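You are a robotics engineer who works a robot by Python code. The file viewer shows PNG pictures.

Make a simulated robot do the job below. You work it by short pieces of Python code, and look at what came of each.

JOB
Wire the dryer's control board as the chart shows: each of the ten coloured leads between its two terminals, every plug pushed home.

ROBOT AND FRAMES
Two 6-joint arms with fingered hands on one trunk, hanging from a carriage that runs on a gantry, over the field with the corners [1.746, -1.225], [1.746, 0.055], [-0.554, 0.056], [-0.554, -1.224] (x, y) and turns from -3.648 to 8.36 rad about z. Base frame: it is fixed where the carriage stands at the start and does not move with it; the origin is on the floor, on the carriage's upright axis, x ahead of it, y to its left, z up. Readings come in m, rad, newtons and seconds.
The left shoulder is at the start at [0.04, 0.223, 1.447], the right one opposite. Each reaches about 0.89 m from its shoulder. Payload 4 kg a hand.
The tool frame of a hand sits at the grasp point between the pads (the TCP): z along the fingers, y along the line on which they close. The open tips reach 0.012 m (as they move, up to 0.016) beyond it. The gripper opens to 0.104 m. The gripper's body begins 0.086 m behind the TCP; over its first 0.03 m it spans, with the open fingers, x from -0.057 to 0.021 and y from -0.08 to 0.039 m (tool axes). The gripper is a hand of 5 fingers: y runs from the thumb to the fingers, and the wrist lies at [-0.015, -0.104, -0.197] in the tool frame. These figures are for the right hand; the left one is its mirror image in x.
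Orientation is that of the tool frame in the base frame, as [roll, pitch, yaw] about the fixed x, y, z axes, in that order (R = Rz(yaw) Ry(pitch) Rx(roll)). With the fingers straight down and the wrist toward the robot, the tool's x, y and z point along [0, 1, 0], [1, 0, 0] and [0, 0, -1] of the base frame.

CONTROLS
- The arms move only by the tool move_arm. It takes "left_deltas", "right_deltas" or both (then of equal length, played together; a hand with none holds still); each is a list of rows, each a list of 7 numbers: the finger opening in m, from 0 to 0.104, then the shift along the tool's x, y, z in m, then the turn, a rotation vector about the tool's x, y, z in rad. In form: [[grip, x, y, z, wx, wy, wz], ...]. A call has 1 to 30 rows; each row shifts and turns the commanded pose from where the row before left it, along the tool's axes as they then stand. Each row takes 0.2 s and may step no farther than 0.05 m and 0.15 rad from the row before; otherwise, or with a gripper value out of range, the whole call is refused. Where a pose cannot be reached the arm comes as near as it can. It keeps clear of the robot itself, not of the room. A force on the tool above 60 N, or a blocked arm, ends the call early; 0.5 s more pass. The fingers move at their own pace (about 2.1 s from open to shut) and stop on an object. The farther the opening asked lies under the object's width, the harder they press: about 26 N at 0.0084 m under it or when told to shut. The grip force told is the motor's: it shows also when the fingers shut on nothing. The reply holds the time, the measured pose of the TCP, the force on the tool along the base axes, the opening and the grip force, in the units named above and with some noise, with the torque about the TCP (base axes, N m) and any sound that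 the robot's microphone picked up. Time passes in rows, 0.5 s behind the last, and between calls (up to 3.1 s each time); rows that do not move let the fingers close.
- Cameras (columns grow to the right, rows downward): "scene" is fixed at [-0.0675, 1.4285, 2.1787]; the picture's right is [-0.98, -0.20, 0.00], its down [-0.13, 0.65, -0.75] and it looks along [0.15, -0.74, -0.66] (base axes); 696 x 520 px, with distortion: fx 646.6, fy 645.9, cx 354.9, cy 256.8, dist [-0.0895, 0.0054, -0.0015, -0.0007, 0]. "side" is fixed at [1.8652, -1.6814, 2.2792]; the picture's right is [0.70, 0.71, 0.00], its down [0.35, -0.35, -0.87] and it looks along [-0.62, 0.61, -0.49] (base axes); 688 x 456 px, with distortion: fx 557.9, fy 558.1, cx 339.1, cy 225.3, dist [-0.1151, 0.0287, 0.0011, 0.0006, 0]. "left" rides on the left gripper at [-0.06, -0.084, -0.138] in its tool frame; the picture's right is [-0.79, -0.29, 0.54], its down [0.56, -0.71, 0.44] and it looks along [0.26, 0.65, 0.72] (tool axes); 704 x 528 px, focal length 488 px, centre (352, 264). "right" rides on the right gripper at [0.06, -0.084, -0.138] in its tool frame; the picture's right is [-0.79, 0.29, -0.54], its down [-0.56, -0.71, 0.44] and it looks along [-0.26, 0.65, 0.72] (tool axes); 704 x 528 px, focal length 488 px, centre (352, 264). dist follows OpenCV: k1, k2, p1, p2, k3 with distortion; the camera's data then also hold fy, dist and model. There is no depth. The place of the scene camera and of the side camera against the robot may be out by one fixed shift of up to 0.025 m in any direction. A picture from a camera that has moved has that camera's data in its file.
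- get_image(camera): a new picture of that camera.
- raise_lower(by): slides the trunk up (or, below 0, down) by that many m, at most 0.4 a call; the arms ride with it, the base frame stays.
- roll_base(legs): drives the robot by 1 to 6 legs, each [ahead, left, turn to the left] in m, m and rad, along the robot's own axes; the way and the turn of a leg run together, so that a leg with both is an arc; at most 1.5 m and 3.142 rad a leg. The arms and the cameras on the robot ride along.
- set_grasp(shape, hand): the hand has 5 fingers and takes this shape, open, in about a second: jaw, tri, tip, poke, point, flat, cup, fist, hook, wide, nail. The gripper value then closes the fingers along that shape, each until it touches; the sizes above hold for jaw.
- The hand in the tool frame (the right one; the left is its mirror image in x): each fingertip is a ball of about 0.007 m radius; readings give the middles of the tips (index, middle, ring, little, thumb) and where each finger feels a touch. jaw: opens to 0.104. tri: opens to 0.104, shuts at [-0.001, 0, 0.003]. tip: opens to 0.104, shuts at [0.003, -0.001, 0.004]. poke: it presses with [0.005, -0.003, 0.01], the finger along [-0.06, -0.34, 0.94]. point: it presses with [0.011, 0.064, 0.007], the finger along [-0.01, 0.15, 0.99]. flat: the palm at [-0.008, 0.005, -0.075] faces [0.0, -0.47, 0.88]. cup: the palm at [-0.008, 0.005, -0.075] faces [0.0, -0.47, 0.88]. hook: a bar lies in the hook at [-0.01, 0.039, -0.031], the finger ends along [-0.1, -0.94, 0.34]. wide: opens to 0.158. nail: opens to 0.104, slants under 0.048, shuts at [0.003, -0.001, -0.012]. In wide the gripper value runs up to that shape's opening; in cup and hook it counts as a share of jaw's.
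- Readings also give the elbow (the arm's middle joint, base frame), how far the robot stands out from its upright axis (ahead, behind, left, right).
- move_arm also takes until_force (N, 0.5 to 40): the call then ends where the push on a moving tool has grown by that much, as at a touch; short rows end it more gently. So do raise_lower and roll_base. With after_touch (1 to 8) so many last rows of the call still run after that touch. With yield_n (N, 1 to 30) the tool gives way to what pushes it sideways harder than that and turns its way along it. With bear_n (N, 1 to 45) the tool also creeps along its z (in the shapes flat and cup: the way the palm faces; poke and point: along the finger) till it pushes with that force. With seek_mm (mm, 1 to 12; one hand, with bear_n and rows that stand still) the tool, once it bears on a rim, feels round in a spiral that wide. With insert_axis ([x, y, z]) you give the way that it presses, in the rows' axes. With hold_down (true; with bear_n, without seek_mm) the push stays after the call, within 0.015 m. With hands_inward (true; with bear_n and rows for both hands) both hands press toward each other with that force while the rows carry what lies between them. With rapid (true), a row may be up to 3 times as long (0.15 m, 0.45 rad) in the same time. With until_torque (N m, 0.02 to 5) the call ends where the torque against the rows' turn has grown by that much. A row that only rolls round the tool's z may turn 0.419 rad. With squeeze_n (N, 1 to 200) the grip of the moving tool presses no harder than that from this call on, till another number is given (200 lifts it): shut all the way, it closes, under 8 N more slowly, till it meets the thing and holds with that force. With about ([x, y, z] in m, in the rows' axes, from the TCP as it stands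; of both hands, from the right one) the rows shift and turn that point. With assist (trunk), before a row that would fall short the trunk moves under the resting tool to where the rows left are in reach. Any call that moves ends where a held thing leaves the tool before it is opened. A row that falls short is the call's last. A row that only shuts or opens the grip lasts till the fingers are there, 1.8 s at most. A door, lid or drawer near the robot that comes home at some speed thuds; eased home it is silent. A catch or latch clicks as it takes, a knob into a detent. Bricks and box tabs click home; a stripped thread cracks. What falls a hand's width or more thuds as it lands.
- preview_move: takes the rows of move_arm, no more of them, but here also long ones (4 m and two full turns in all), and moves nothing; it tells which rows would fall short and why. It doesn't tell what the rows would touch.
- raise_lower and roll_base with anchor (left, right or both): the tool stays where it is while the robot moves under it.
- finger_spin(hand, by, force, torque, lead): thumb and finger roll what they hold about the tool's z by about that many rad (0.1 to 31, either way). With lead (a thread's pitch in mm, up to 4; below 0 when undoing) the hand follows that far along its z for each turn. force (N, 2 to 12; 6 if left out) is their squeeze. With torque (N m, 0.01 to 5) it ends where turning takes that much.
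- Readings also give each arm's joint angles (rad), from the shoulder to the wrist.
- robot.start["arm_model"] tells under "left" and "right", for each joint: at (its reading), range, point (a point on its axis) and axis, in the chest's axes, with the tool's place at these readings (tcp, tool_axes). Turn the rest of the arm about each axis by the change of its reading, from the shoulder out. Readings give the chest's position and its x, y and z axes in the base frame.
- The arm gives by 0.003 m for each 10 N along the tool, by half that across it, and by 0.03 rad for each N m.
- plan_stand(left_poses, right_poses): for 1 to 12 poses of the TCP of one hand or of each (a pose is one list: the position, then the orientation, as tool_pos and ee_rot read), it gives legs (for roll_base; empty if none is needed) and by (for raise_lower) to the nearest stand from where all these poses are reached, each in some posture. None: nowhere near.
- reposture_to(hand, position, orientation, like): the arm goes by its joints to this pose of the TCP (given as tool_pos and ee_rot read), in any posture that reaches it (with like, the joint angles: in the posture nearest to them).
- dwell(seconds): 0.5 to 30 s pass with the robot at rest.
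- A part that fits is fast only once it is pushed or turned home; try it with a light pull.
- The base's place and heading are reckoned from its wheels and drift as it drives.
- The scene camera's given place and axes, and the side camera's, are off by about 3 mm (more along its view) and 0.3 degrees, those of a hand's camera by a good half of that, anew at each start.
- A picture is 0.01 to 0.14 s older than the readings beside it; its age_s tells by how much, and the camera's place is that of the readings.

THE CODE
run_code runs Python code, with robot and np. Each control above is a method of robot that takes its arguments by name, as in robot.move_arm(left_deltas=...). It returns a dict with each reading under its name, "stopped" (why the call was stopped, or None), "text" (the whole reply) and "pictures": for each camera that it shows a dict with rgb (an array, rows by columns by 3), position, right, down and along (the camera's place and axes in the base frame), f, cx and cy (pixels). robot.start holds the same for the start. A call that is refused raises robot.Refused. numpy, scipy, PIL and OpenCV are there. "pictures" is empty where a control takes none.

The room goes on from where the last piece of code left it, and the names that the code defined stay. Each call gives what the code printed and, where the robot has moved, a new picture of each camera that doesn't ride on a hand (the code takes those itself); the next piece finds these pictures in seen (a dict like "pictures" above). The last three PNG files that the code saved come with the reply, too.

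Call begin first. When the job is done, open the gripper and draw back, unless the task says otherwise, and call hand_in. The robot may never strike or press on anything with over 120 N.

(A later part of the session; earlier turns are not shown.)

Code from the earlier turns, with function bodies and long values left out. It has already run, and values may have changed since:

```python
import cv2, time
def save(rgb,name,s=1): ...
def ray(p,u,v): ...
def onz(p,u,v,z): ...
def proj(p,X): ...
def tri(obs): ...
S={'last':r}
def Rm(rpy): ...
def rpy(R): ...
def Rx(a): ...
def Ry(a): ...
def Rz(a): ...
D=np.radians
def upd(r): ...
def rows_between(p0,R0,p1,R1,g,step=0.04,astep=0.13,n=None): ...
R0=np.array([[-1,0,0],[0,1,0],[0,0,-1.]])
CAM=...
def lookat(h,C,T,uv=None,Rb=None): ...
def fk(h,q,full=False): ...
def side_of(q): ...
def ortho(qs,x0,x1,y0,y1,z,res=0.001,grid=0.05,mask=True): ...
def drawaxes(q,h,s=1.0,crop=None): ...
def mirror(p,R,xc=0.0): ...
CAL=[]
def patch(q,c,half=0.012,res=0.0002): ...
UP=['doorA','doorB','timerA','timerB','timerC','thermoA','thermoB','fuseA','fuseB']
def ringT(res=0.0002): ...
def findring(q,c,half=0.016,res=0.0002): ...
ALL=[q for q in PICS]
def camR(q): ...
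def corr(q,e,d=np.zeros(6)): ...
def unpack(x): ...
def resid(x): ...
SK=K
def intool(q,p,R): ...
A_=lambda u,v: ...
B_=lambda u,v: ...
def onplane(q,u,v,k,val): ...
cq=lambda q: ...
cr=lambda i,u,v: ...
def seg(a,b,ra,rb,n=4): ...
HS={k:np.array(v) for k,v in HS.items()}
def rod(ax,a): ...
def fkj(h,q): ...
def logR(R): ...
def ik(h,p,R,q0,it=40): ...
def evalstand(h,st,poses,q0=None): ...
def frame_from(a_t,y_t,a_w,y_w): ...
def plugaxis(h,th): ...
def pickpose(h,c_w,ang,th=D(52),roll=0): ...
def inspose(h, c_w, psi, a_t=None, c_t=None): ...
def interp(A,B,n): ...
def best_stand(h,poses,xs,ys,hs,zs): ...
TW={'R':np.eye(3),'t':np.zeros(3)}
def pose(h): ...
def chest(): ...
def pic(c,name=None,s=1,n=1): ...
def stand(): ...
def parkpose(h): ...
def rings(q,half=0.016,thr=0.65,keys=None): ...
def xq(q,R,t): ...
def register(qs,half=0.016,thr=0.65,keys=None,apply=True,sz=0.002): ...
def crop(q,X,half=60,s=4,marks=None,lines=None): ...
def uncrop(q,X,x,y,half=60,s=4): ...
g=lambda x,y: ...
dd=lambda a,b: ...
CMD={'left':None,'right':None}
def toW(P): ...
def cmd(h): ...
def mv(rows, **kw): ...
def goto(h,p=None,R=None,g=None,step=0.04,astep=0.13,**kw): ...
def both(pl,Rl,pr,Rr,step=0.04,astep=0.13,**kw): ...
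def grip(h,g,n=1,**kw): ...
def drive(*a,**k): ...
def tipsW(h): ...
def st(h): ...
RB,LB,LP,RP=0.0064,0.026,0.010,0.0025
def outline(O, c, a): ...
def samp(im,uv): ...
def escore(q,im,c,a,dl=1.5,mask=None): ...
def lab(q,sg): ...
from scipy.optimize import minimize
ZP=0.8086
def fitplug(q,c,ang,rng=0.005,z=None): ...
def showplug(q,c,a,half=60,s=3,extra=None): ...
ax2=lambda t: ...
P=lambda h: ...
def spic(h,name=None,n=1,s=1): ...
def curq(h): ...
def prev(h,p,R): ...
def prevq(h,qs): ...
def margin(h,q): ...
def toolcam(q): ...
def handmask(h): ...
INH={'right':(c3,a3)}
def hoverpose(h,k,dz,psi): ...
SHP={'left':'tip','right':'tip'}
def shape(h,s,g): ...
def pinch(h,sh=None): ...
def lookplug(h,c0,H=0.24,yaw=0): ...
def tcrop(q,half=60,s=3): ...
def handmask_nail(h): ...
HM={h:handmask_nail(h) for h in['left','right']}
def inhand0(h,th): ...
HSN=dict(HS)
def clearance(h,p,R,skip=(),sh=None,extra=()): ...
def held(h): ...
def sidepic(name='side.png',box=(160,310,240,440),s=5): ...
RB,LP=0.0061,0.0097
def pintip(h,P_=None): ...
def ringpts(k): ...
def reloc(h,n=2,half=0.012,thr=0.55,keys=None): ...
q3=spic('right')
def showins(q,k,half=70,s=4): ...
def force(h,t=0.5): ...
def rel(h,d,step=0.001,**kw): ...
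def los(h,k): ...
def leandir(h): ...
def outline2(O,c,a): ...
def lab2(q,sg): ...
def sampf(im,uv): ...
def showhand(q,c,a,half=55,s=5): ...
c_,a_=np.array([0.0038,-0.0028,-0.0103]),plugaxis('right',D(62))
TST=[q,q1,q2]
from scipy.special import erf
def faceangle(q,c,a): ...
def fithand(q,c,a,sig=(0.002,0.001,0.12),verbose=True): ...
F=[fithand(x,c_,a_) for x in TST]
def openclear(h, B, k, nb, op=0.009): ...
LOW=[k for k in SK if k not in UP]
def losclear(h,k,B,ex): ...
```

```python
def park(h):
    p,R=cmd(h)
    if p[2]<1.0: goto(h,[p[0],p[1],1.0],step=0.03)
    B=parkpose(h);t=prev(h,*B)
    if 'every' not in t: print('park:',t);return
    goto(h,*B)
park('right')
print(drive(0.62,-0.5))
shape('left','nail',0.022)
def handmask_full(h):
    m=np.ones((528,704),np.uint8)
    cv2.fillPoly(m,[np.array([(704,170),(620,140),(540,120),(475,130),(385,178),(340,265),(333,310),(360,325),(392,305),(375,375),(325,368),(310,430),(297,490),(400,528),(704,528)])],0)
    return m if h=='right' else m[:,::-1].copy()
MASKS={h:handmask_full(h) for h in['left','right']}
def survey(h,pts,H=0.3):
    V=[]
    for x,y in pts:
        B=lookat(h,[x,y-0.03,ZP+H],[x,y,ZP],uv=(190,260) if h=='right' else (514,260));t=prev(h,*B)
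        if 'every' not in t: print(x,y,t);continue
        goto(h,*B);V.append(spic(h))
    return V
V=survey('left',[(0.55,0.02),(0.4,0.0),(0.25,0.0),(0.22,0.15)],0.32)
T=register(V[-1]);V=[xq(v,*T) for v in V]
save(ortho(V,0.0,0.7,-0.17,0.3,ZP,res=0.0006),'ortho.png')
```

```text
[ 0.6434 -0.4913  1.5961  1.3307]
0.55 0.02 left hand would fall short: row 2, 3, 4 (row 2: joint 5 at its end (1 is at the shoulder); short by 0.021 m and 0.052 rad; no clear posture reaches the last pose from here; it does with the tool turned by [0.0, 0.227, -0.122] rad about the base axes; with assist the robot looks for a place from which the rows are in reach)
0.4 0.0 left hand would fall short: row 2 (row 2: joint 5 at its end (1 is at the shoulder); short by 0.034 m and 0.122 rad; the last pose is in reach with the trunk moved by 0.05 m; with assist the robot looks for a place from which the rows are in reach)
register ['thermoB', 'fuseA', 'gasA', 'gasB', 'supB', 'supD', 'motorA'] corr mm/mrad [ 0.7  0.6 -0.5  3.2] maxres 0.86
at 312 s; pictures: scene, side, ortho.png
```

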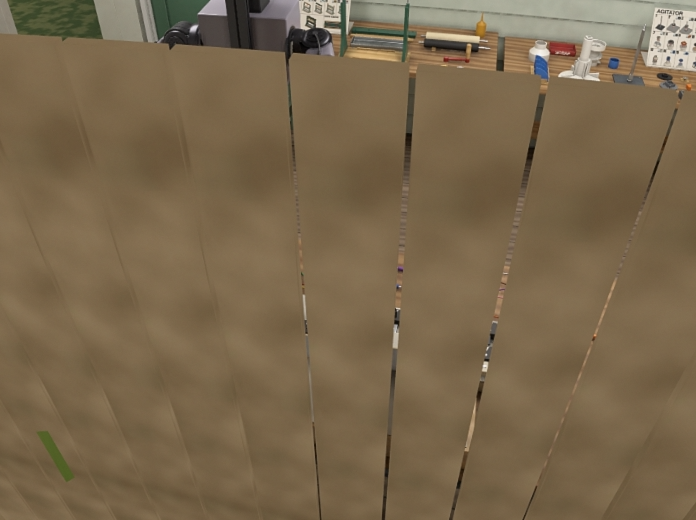

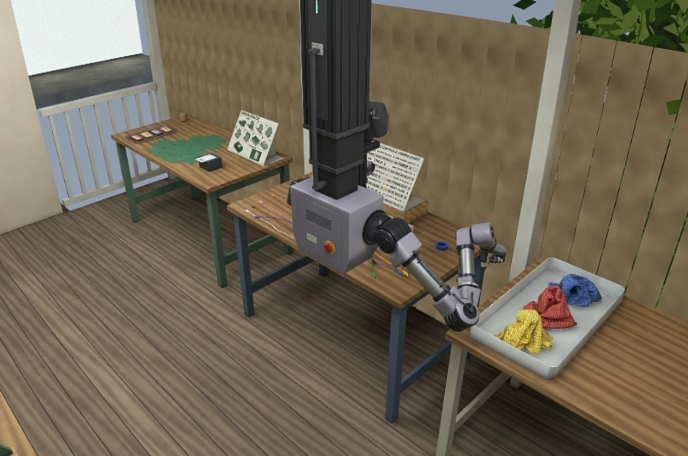

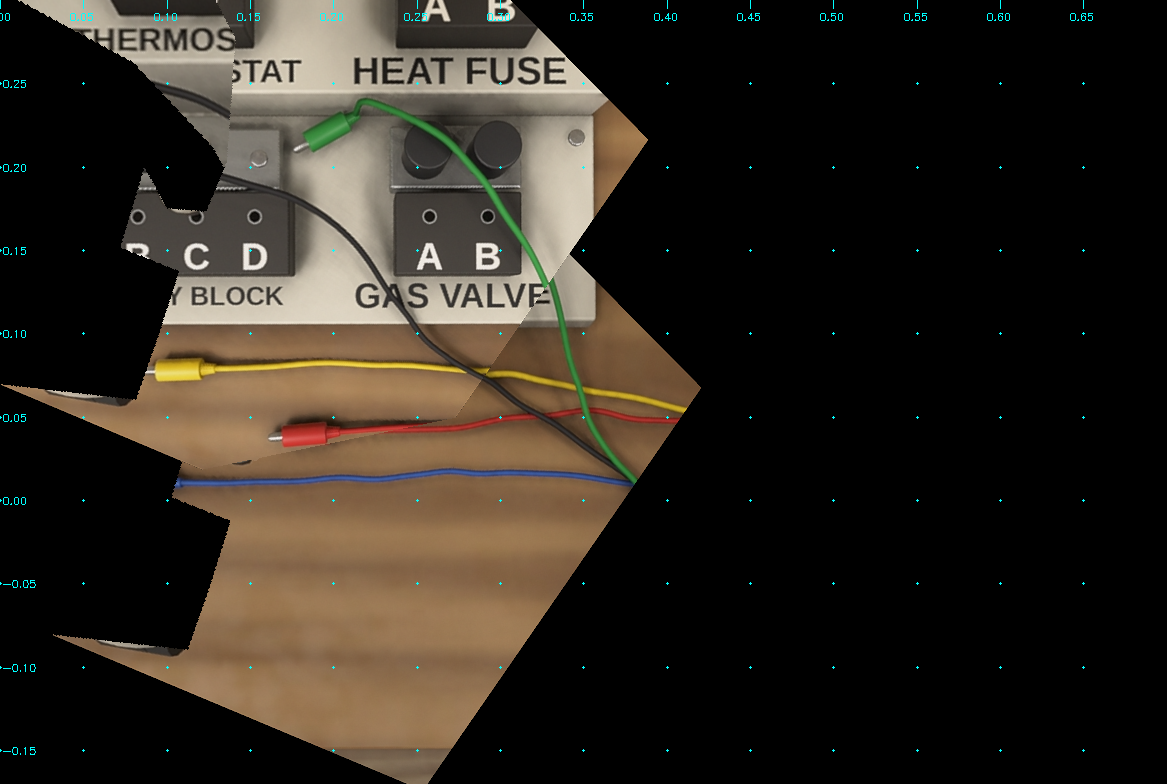

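```python
def findlook(h,T,H=0.3,backs=(0.02,0.07,0.12,0.18),yaws=(0,20,40,-20)):
    sg=1 if h=='right' else -1;best=None;cur=cmd(h);hd=stand()[2]-np.pi/2
    for b in backs:
        for yw in yaws:
            C=np.array(T)+Rz(hd)@np.array([0,-b,H])
            B=lookat(h,C,T,uv=(190,260) if h=='right' else (514,260),Rb=Rz(hd+D(yw*sg))@R0)
            m,Q,ze=evalstand(h,stand(),interp(cur,B,4)[1:],curq(h));s=min(m,0.2)-b*0.6-abs(yw)*0.0005
            if best is None or s>best[0]: best=(s,m,B)
    return best[2],best[1]
def survey(h,pts,H=0.3):
    V=[]
    for x,y in pts:
        B,m=findlook(h,[x,y,ZP],H);t=prev(h,*B)
        if 'every' not in t: print(x,y,m,t);continue
        goto(h,*B);V.append(spic(h))
    return V
V+=survey('left',[(0.4,0.0),(0.53,0.02)],0.32)
save(ortho(V,0.0,0.7,-0.17,0.3,ZP,res=0.0006),'ortho.png')
```

```text
0.53 0.02 -0.22110540967333558 left hand would fall short: row 2, 3 (row 2: the arm would meet the robot's body; short by 0.027 m and 0.07 rad; no clear posture reaches the last pose from here; it does with the tool turned by [0.0, 0.244, -0.087] rad about the base axes; with assist the robot looks for a place from which the rows are in reach)
at 316 s; pictures: scene, side, ortho.png
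```

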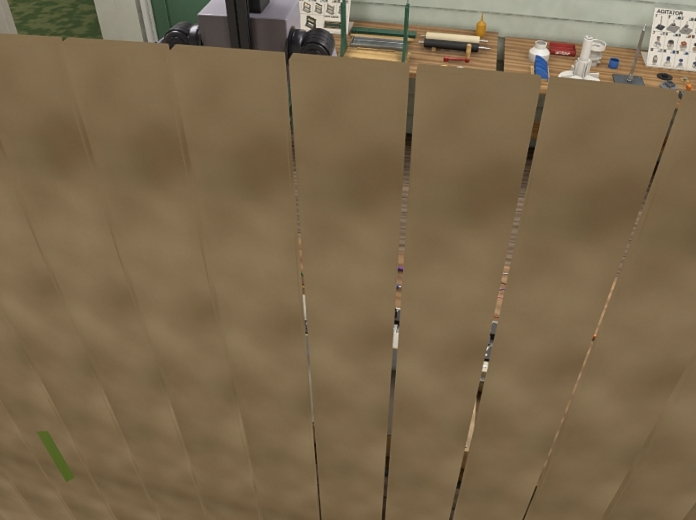

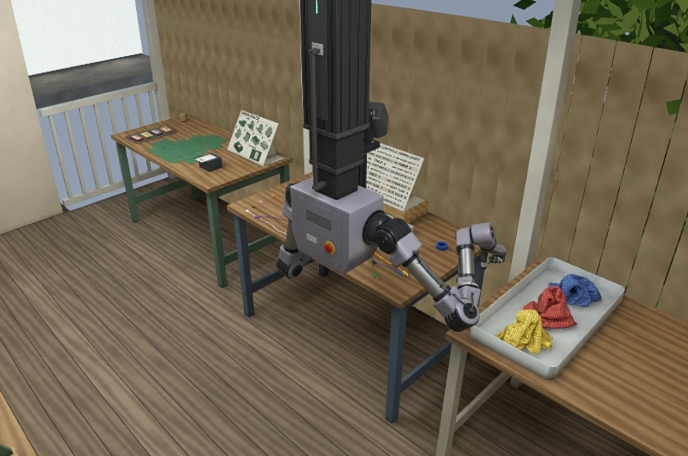

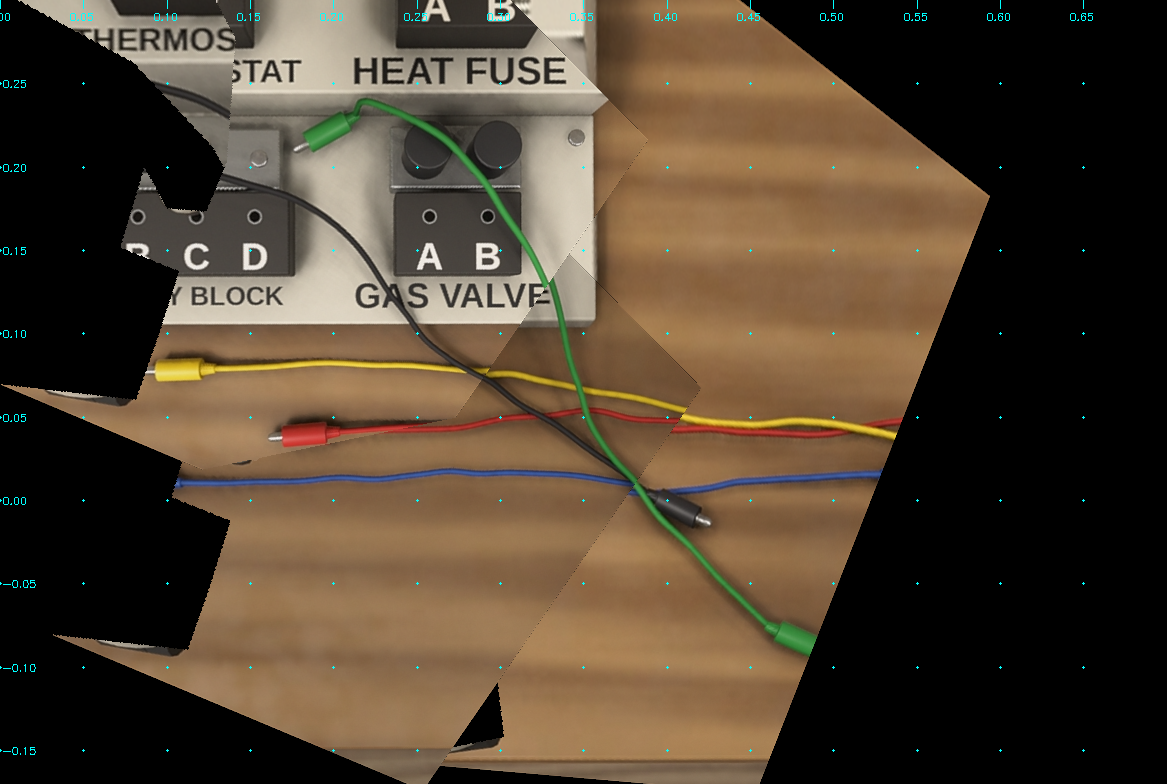

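```python
TH=D(62)
def QN(h,p,R,stn):
    # a sensible start for the IK at a new stand
    return np.array([0.1,0.45,0,1.7,0.4,-1.0,0.0])
def plan_stand(h,poses,x_rng,y_rng,hs=(90,),zs=(1.33,),cap=0.4,top=3,q0=None,verbose=True):
    out=[];cur=stand()
    for hd in hs:
        for z in zs:
            for x in x_rng:
                if x<-0.54: continue
                for y in y_rng:
                    m,Q,ze=evalstand(h,(x,y,D(hd),z),poses,QN(h,0,0,0) if q0 is None else q0)
                    if m>-1 and ze>0.95: out.append((min(m,cap)-0.1*np.hypot(x-cur[0],y-cur[1])-0.002*abs(hd-90)-0.2*abs(z-cur[3]),m,(x,y,D(hd),z),Q))
    out.sort(key=lambda o:-o[0])
    if verbose:
        for o in out[:top]: print('  stand',np.round(o[2],2),'margin',round(o[1],2),'q',o[3][0].round(2),o[3][-1].round(2))
    return out[0] if out else None
def pickplan(h,c0,ang,hs=(90,),zs=(1.33,1.42)):
    sg=1 if h=='right' else -1;A=pickpose(h,c0,ang,th=TH)
    poses=[(A[0]+[0,0,0.12],A[1]),A]
    return plan_stand(h,poses,c0[0]-sg*np.arange(0.1,0.6,0.07),c0[1]-np.arange(0.25,0.65,0.07),hs,zs)
def setcmd(h,q):
    p,R=q['tool'];CMD[h]=(TW['R'].T@(p-TW['t']),TW['R'].T@R)
PK={}
def lookpick(h,c0,ang,rng=0.006):
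    # view from the grasp attitude, high enough and shifted so that the plug is in the open
    c0=np.array([c0[0],c0[1],ZP]);B,m=findlook(h,c0,0.23,yaws=(0,20,-20));t=prev(h,*B)
    if 'every' not in t: print(t);return
    goto(h,*B);q=spic(h,n=2);setcmd(h,q)
    c,ang,s=fitplug(q,c0,ang,rng);print('plug',c,round(np.degrees(ang),1),round(s,1))
    PK.update(q=q,c=c,ang=ang);return c,ang
def descend(h,c,ang,th=None,roll=D(1),back=0.002,op=0.022,side=0.0):
    th=th or TH;a=ax2(ang);A=pickpose(h,c-back*a+side*np.cross([0,0,1],a),ang,th=th,roll=roll);PK.update(A=A,th=th,c=c,ang=ang)
    t=prev(h,A[0]+[0,0,0.05],A[1])
    if 'every' not in t: print(t);return False
    goto(h,A[0]+[0,0,0.05],A[1],g=op);goto(h,A[0]+[0,0,0.011],A[1],step=0.02)
    r=goto(h,A[0]+[0,0,-0.005],A[1],step=0.0015,until_force=2.5);st(h)
    ti,tt=tipsW(h);print('  tips z',ti[2].round(4),tt[2].round(4))
    PK['q2']=spic(h);return (ti[2]+tt[2])/2<ZP+0.003
def close(h,sq=15,lift=0.03):
    r=mv({h:[[0.0,0,0,0,0,0,0]]*9},squeeze_n=sq,bear_n=3);st(h)
    r=goto(h,cmd(h)[0]+[0,0,lift],step=0.006);st(h)
    q=spic(h,n=2);PK['q3']=q
    if not 0.017<held(h)<0.027: print('NOT HELD',held(h));return False
    c_,a_=inhand0(h,PK['th']);INH[h]=fithand(q,c_+0.002*a_,a_);return True
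def pickfig(h,ok=True):
    ims=[showplug(PK['q'],PK['c'],ax2(PK['ang']),100,2),showplug(PK['q2'],PK['c'],ax2(PK['ang']),100,2)]
    if ok and 'q3' in PK: ims.append(showhand(PK['q3'],*INH[h],50,4))
    save(np.hstack(ims),'m.png')
ZP=0.808
c0=np.array([0.479,-0.084,ZP]);o=pickplan('left',c0,D(-25))
park('left');print(drive(*o[2]))
c,ang=lookpick('left',c0,D(-25))
ok=descend('left',c,ang)
if ok: ok=close('left')
pickfig('left',ok)
```

```text
stand [ 0.86 -0.47  1.57  1.33] margin 0.52 q [-0.37  1.12  0.    2.    1.4  -0.78  0.19] [-0.19  0.7   0.    1.66  1.25 -0.97 -0.16]
  stand [ 0.86 -0.54  1.57  1.33] margin 0.48 q [ 0.01  0.8   0.    1.79  1.25 -1.17  0.09] [ 0.07  0.57  0.    1.44  1.16 -1.11 -0.24]
  stand [ 0.93 -0.47  1.57  1.33] margin 0.61 q [-0.39  1.29  0.    1.8   1.77 -0.71 -0.11] [-0.13  0.81  0.    1.47  1.48 -0.98 -0.36]
[ 0.8573 -0.4734  1.6014  1.3328]
plug [ 0.4774 -0.0818  0.808 ] -23.4 6.3
STOPPED: stopped in row 10 (left hand): the force on the tool changed by as much as was asked; the commanded pose now lies on the row's line, as far along as the tool got
  F [-0.2, -0.1, 0.7] w 0.0222 gf 0.1 tips [-0.0069, 0.0173, -0.0124] [-0.001, -0.0196, -0.0119] []
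  tips z 0.8072 0.8067
  F [0.4, -1.7, 3.9] w 0.0076 gf 14.6 tips [-0.0075, 0.0077, -0.013] [-0.0004, -0.0141, -0.0139] [('left_touch', [[-0.005, 0.0036, -0.0119], None, None, None, [-0.0007, -0.0094, -0.0103]])]
  F [0.4, 0.0, 0.0] w 0.0066 gf 6.4 tips [-0.0068, 0.0082, -0.0118] [-0.0004, -0.0141, -0.0139] [('left_touch', [[-0.0044, 0.0039, -0.0117], None, None, None, [-0.0024, -0.0095, -0.0118]])]
  inhand d(ax,in,y) [-0.2  0.6 -1.4] ang [ -5.2 -12.2] score 2.56 face 7.8 c [ -3.8  -4.6 -10.2] a [-0.818 -0.439  0.372]
at 335 s; pictures: scene, side, m.png
```

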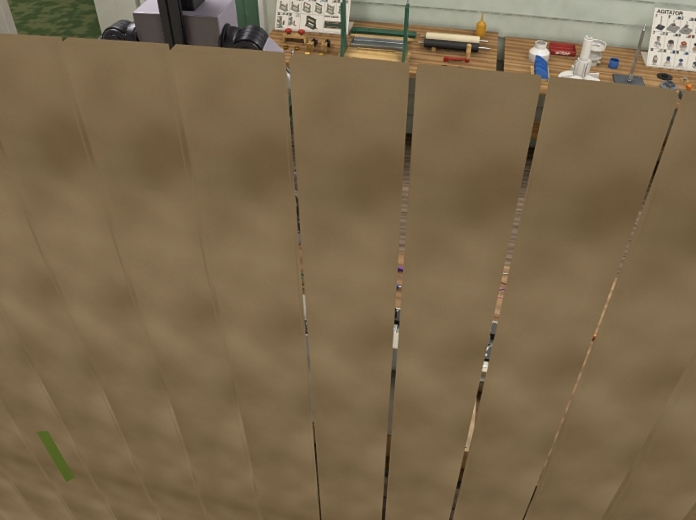

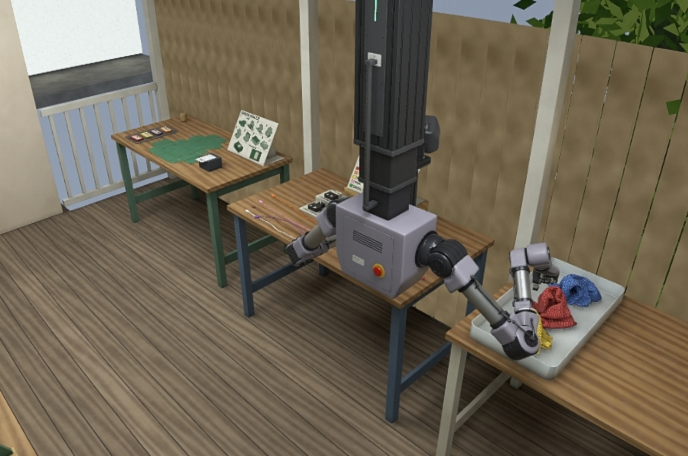

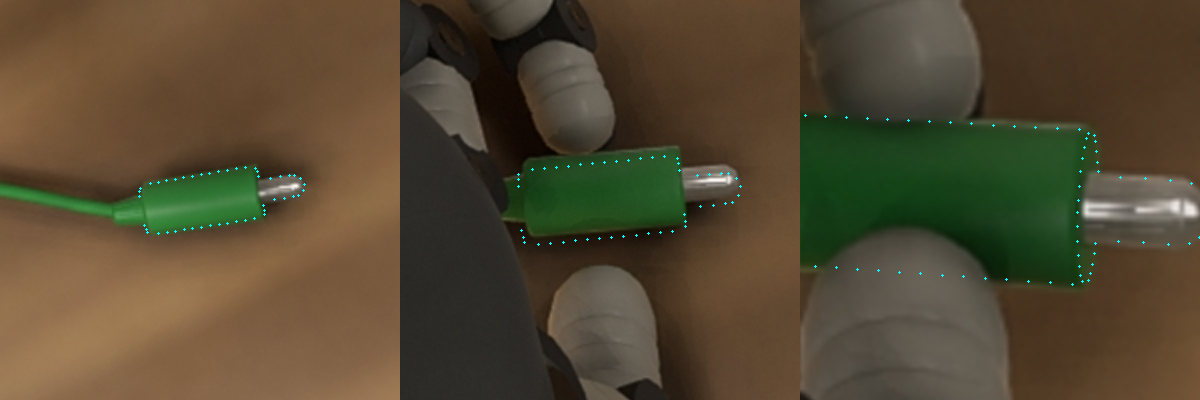

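```python
save(showhand(PK['q3'],*INH['left'],60,7),'m.png')
h='left'
upd(robot.raise_lower(by=0.2));CMD['left']=CMD['right']=None;print(held(h),pose(h)[0])
s_=stand();print(drive(s_[0]-0.15,s_[1]+0.03));print(held(h),pose(h)[0])
p,R=cmd(h);R1=Rz(D(25))@R;R2=Rx(D(25))@R1
B=(np.array([0.3,0.06,1.22]),R2);B2=(np.array([0.3,0.04,1.35]),R2)
print(evalstand(h,stand(),interp((p,R),B,4)+[B2],curq(h))[0],prev(h,*B))
goto(h,*B,step=0.02);print(held(h));print(prev(h,*B2));goto(h,*B2,step=0.015);st(h)
upd(robot.dwell(seconds=2));q=pic('left','left.png')
```

```text
0.021400000000000002 [ 0.4792 -0.0826  1.0236]
[ 0.7096 -0.4444  1.5734  1.5301]
0.021400000000000002 [ 0.3417 -0.0422  1.0254]
-9 every row is in reach
0.0222
left hand would fall short: row 1, 2 (row 1: the arm can't take that pose from this posture; short by 0.031 m and 0.0 rad; the last pose is in reach with the trunk moved by -0.3 m; with assist the robot looks for a place from which the rows are in reach)
  > left hand out of reach, approached as far as the arm can: row 3 (row 3: the arm can't take that pose from this posture; short by 0.007 m and 0.0 rad)
goto err left [ 0.0039  0.0132 -0.0946] 0.00336944303023175
  F [-0.2, 1.2, 0.6] w 0.0064 gf 6.2 tips [-0.0068, 0.0082, -0.0118] [-0.0006, -0.014, -0.0132] [('left_touch', [[-0.0047, 0.0039, -0.0119], None, None, None, [-0.0028, -0.0088, -0.0119]])]
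at 348 s; pictures: scene, side, m.png, left.png
```

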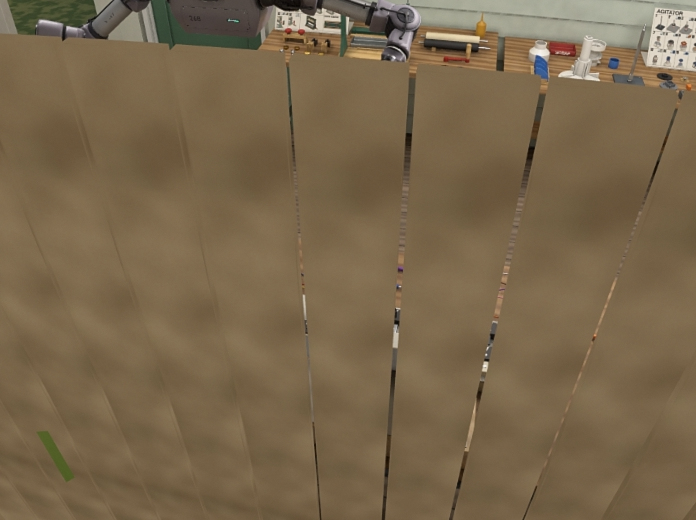

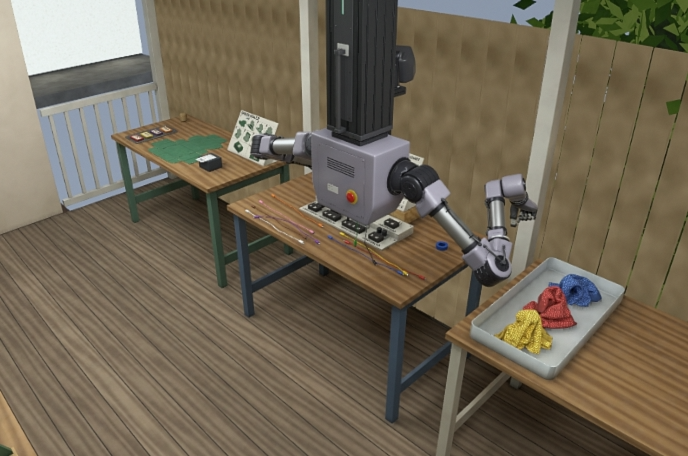

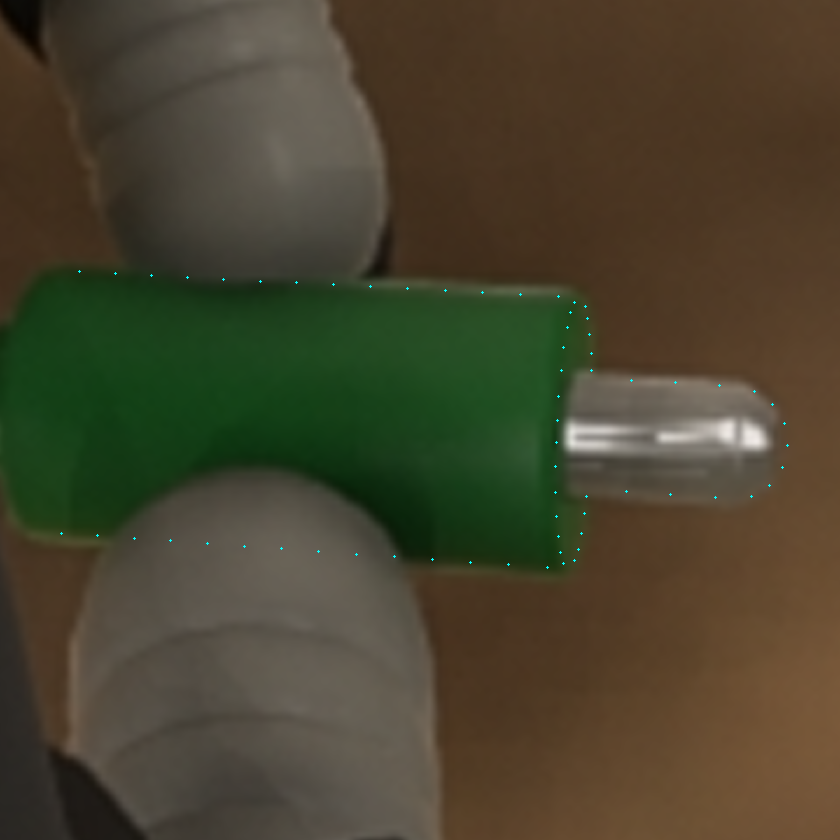

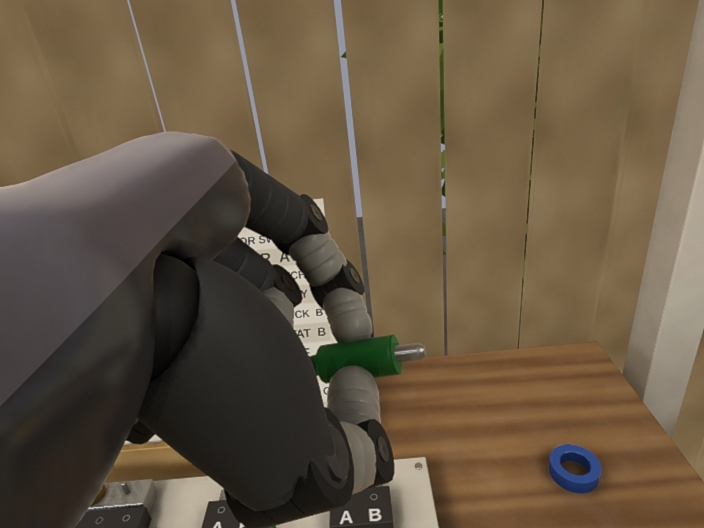

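```python
print(curq('left'),pose('left')[0],S['last']['trunk travel left (down, up)'])
sidepic(box=(190,300,300,430),s=7)
p,R=cmd('left')
for dp,dR in [([0,0.04,0.05],np.eye(3)),([0,0.08,0.05],np.eye(3)),([0,0.0,0.05],Rx(D(20))),([0,0.0,0.05],Ry(D(-20)))]:
    print(dp,prev('left',p+dp,dR@R))
```

```text
[-0.522  1.319  0.     1.906 -0.215 -0.086  2.03 ] [0.3018 0.0535 1.2543] [-0.784, 0.016]
[0, 0.04, 0.05] every row is in reach
[0, 0.08, 0.05] left hand would fall short: row 1 (row 1: the arm can't take that pose from this posture; short by 0.045 m and 0.0 rad; another posture of the arm reaches the last pose; with assist the robot looks for a place from which the rows are in reach)
[0, 0.0, 0.05] left hand would fall short: row 1, 2 (row 1: the arm can't take that pose from this posture; short by 0.023 m and 0.157 rad; the last pose is in reach with the trunk moved by -0.4 m; with assist the robot looks for a place from which the rows are in reach)
[0, 0.0, 0.05] left hand would fall short: row 1, 2 (row 1: the arm can't take that pose from this posture; short by 0.02 m and 0.122 rad; the last pose is in reach with the trunk moved by -0.35 m; with assist the robot looks for a place from which the rows are in reach)
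at 355 s; pictures: scene, side, side.png
```

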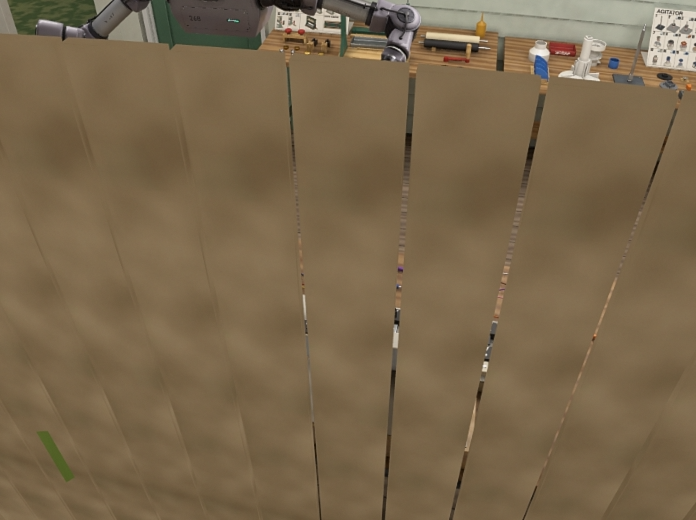

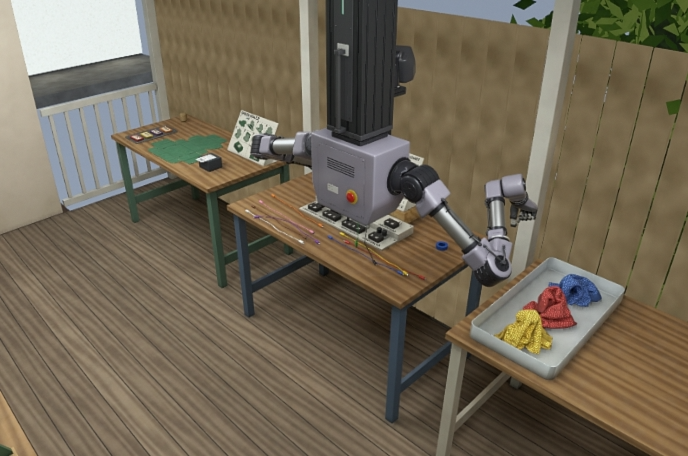

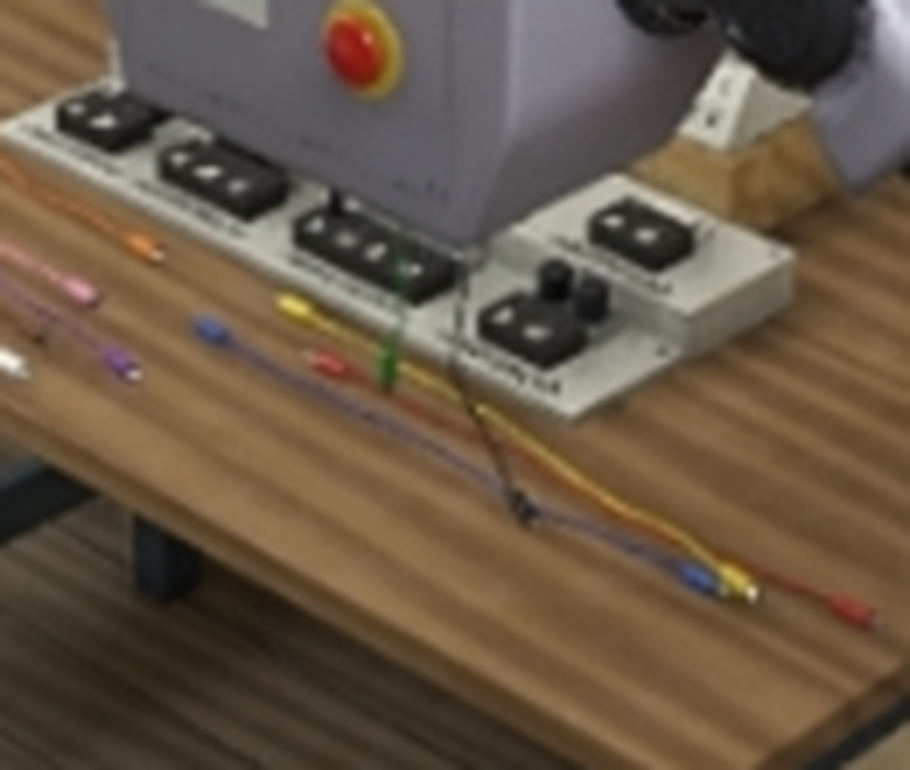

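```python
def shiftbase(dx,dy,dz=0):
    s_=stand();return drive(s_[0]+dx,s_[1]+dy,hd=s_[2],z=s_[3]+dz)
goto(h,p+[0,0.04,0.05],R,step=0.015);print(pose(h)[0])
shiftbase(-0.06,-0.165);upd(robot.dwell(seconds=2));print(pose(h)[0],held(h))
Rf=pickpose(h,[0,0,0],0,th=TH)[1]
p,R=cmd(h)
B=(np.array([p[0]+0.02,p[1]-0.01,1.23]),R);print(prev(h,*B));goto(h,*B,step=0.015)
B=(np.array([p[0]+0.08,p[1]-0.015,1.16]),Rf);print(prev(h,*B));goto(h,*B,step=0.015,astep=0.08);print(pose(h)[0],held(h))
shiftbase(0.06,0);shiftbase(0,0,-0.1);shiftbase(0.1,0);shiftbase(0,0,-0.1);shiftbase(0.1,0);print(pose(h)[0],held(h),stand())
sidepic(box=(190,300,300,430),s=7)
```

```text
[0.3019 0.0956 1.3048]
[ 0.2414 -0.0748  1.3062] 0.021
every row is in reach
every row is in reach
[ 0.3215 -0.0892  1.1584] 0.021
[ 0.5808 -0.0866  0.96  ] 0.0219 [ 0.9081 -0.6127  1.5715  1.3326]
at 378 s; pictures: scene, side, side.png
```

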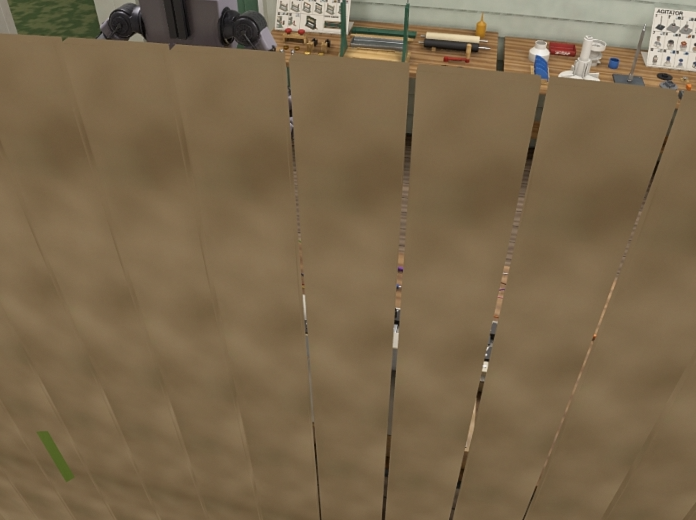

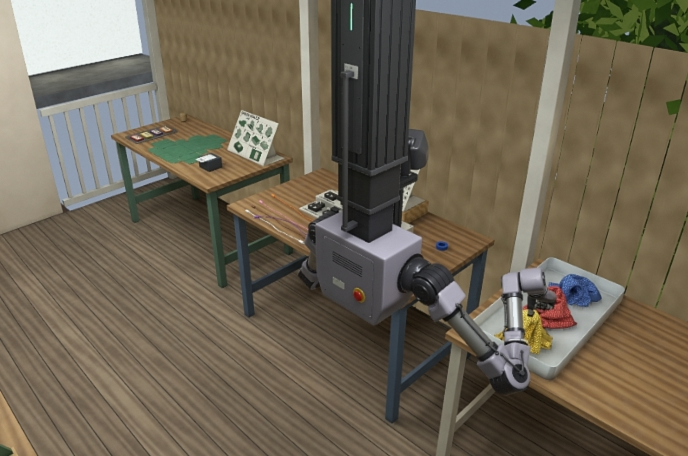

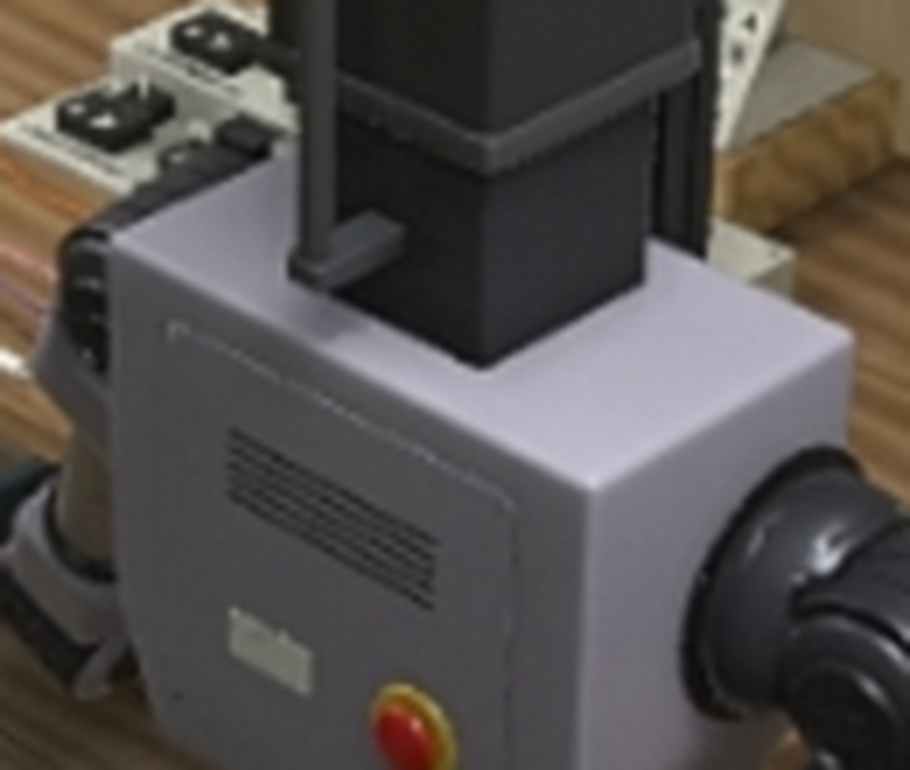

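```python
def setdown(h,x,y,ang,th=D(68)):
    A=pickpose(h,[x,y,ZP],ang,th=th);t=prev(h,A[0]+[0,0,0.015],A[1])
    if 'every' not in t: print(t);return
    goto(h,A[0]+[0,0,0.015],A[1],step=0.015)
    goto(h,A[0]+[0,0,-0.003],A[1],step=0.002,until_force=1.5)
    grip(h,0.024,2);rel(h,[0,0,0.05],step=0.015)
setdown('left',0.62,-0.09,0)
rel('left',[0,0,0.08],step=0.03)
print(drive(0.75,-0.5))
V=survey('left',[(0.52,-0.03),(0.38,-0.02),(0.22,-0.03)],0.3)
save(ortho(V,0.0,0.7,-0.17,0.2,ZP,res=0.0006),'ortho.png')
```

```text
STOPPED: stopped in row 7 (left hand): the force on the tool changed by as much as was asked; the commanded pose now lies on the row's line, as far along as the tool got
[ 0.7506 -0.5001  1.573   1.3323]
at 396 s; pictures: scene, side, ortho.png
```

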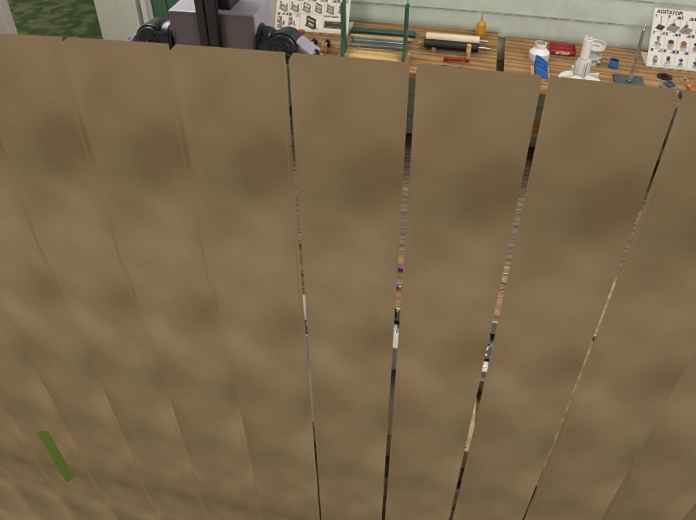

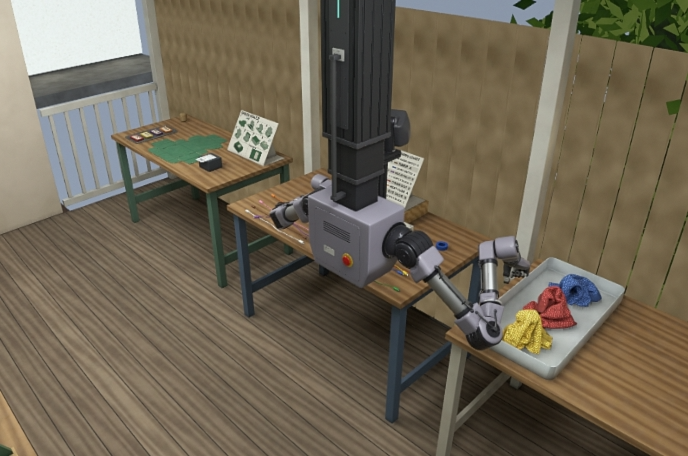

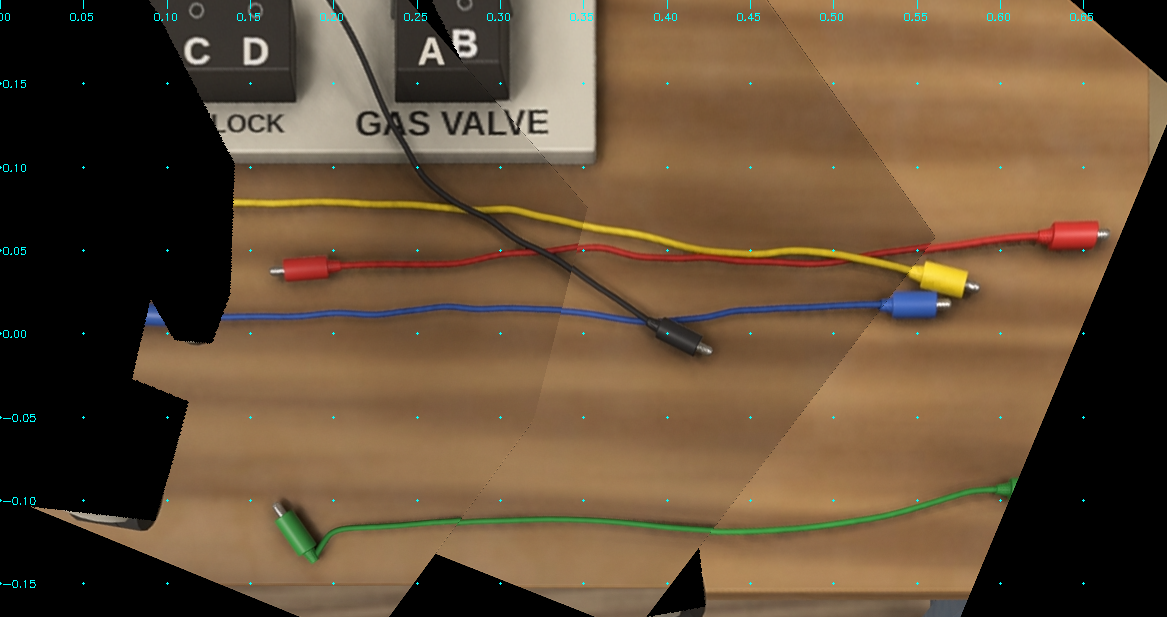

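```python
def nudge(h,c,ang,d,zoff=0.0045,back=0.003,op=0.03):
    # open pinch astride the plug, a little above the table, then shift
    A=pickpose(h,c-back*ax2(ang),ang,th=D(72))
    goto(h,A[0]+[0,0,0.05],A[1],g=op);goto(h,A[0]+[0,0,0.015],A[1],step=0.02)
    goto(h,A[0]+[0,0,zoff],A[1],step=0.002,until_force=2)
    rel(h,d,step=0.004,until_force=4);rel(h,-0.004*np.array(d)/np.linalg.norm(d)+[0,0,0.05],step=0.015)
c,ang=lookpick('left',[0.408,-0.002],D(-30))
nudge('left',c,ang,0.045*np.array([-0.45,-0.89,0]))
B,m=findlook('left',c+[-0.015,-0.025,0],0.23);goto('left',*B);q=spic('left')
save(ortho([q],0.3,0.5,-0.1,0.06,ZP,res=0.0004,grid=0.02),'ortho.png')
```

```text
plug [ 0.4071 -0.0015  0.808 ] -25.8 4.5
at 408 s; pictures: scene, side, ortho.png
```

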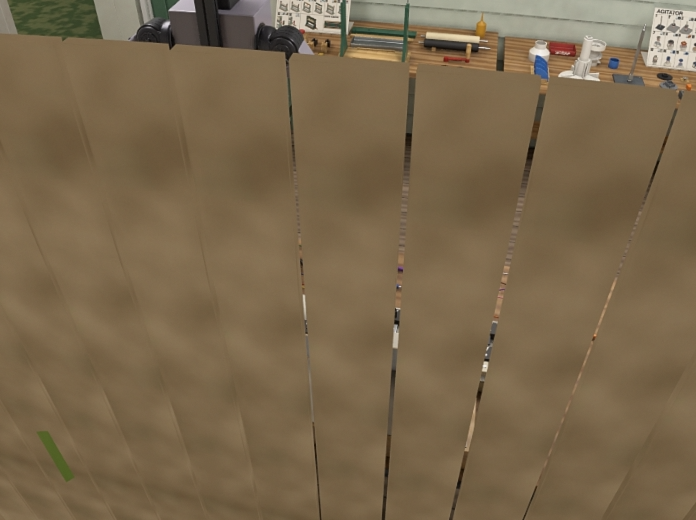

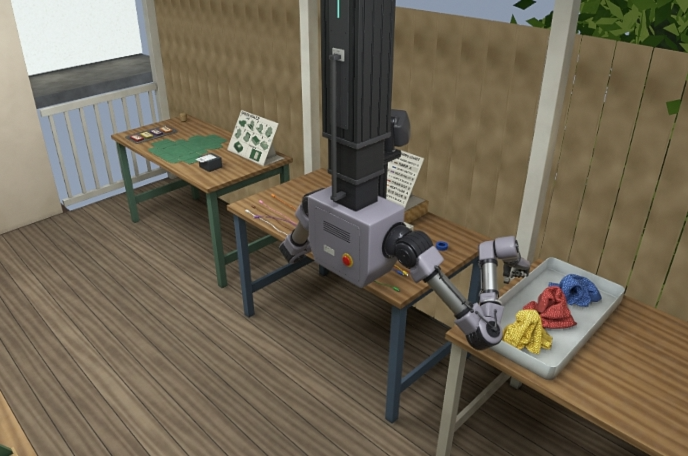

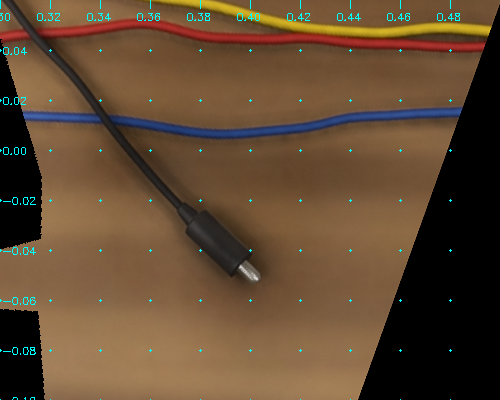

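```python
def nominal(h,th=None):
    return plugaxis(h,th or TH)
def hoverpose(h,k,dz,psi,a_hand=None):
    # hand attitude from a_hand (default: the nominal axis); the pin's tip goes dz over the socket
    c,a=INH[h];ah=AH[h] if a_hand is None else a_hand
    p,R=inspose(h,[0,0,0],psi,a_t=ah,c_t=np.zeros(3));return SK[k]+[0,0,dz]-R@(c+a*(LB/2+LP)),R
AH={h:plugaxis(h,TH) for h in['left','right']}
def insplan(h,k,psis,zs=None,top=3):
    # stands for the socket, reached from the arm's present posture (the arm rides with the base)
    sg=1 if h=='right' else -1;c,Rc=chest();p,R=cmd(h);rp,rR=Rc.T@(p-c),Rc.T@R;out=[];cur=stand()
    for ps in psis:
        H=hoverpose(h,k,0.11,D(ps*sg));F=hoverpose(h,k,-0.014,D(ps*sg));Bk=(F[0]+[0,-0.07,0.07],F[1])
        for z in zs or [cur[3]]:
            for dx in np.arange(0.15,0.62,0.06):
                for dy in np.arange(0.35,0.76,0.06):
                    stn=(SK[k][0]-sg*dx,SK[k][1]-dy,np.pi/2,z)
                    if stn[0]<-0.54: continue
                    c2=np.array([stn[0],stn[1],z]);A=(c2+Rz(np.pi/2)@rp,Rz(np.pi/2)@rR)
                    m,Q,ze=evalstand(h,stn,[F,H,Bk],np.array([0.1,0.45,0,1.7,0.8,-0.6,-1.5]) if ps>45 else QN(h,0,0,0))
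                    if m<0.05 or ze<0.95: continue
                    m,Q,ze=evalstand(h,stn,interp(A,H,6)+[F,Bk],curq(h))
                    if m>0 and ze>0.95: out.append((min(m,0.35)-0.15*np.linalg.norm(H[0]-A[0])-0.001*abs(ps-psis[0]),m,ps*sg,stn,Q))
    out.sort(key=lambda o:-o[0])
    for o in out[:top]: print('  psi',o[2],'stand',np.round(o[3],2),'margin',round(o[1],2),'q',o[4][-2].round(2))
    return out[0] if out else None
c,ang=lookpick('left',[0.388,-0.037],D(-47))
ok=descend('left',c,ang,roll=D(2))
if ok: ok=close('left')
pickfig('left',ok)
if ok:
    rel('left',[-0.04,0.04,0.1],step=0.015);print(held('left'))
    t0=time.time();o=insplan('left','doorB',[65,75,55]);print(time.time()-t0)
im=np.array(CAL[3]['rgb']);save(ALL[0]['rgb'],'chart.png')
```

```text
plug [ 0.3865 -0.0365  0.808 ] -42.2 4.6
STOPPED: stopped in row 9 (left hand): the force on the tool changed by as much as was asked; the commanded pose now lies on the row's line, as far along as the tool got
  F [-0.1, 0.1, 0.3] w 0.0214 gf 0.1 tips [-0.0065, 0.0171, -0.0116] [0.0, -0.0182, -0.0131] [('left_touch', [None, None, None, None, [0.004, -0.0128, -0.0056]])]
  tips z 0.8079 0.8082
  F [0.8, -1.2, 4.1] w 0.0072 gf 14.5 tips [-0.0063, 0.0072, -0.0123] [-0.0009, -0.0141, -0.0127] [('left_touch', [[-0.0047, 0.0037, -0.0108], None, None, None, [-0.0024, -0.0084, -0.0085]])]
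  F [0.2, 0.1, -0.3] w 0.0054 gf 7.6 tips [-0.0063, 0.0072, -0.0123] [-0.0009, -0.0141, -0.0127] [('left_touch', [[-0.0046, 0.0042, -0.0102], None, None, None, [-0.001, -0.008, -0.0099]])]
  inhand d(ax,in,y) [-0.6  0.6 -0.6] ang [-1.2 -3.3] score 3.12 face 0.4 c [ -3.6  -4.1 -10. ] a [-0.845 -0.293  0.448]
0.0213
  psi -65 stand [ 0.17 -0.24  1.57  1.33] margin 0.14 q [-0.15  0.26  0.    1.78  0.81 -0.34 -1.63]
  psi -65 stand [ 0.23 -0.3   1.57  1.33] margin 0.14 q [ 0.05  0.4   0.    1.55  1.14 -0.36 -1.83]
  psi -65 stand [ 0.17 -0.3   1.57  1.33] margin 0.14 q [ 0.03  0.23  0.    1.61  0.86 -0.38 -1.72]
2.865056037902832
at 424 s; pictures: scene, side, m.png, chart.png
```

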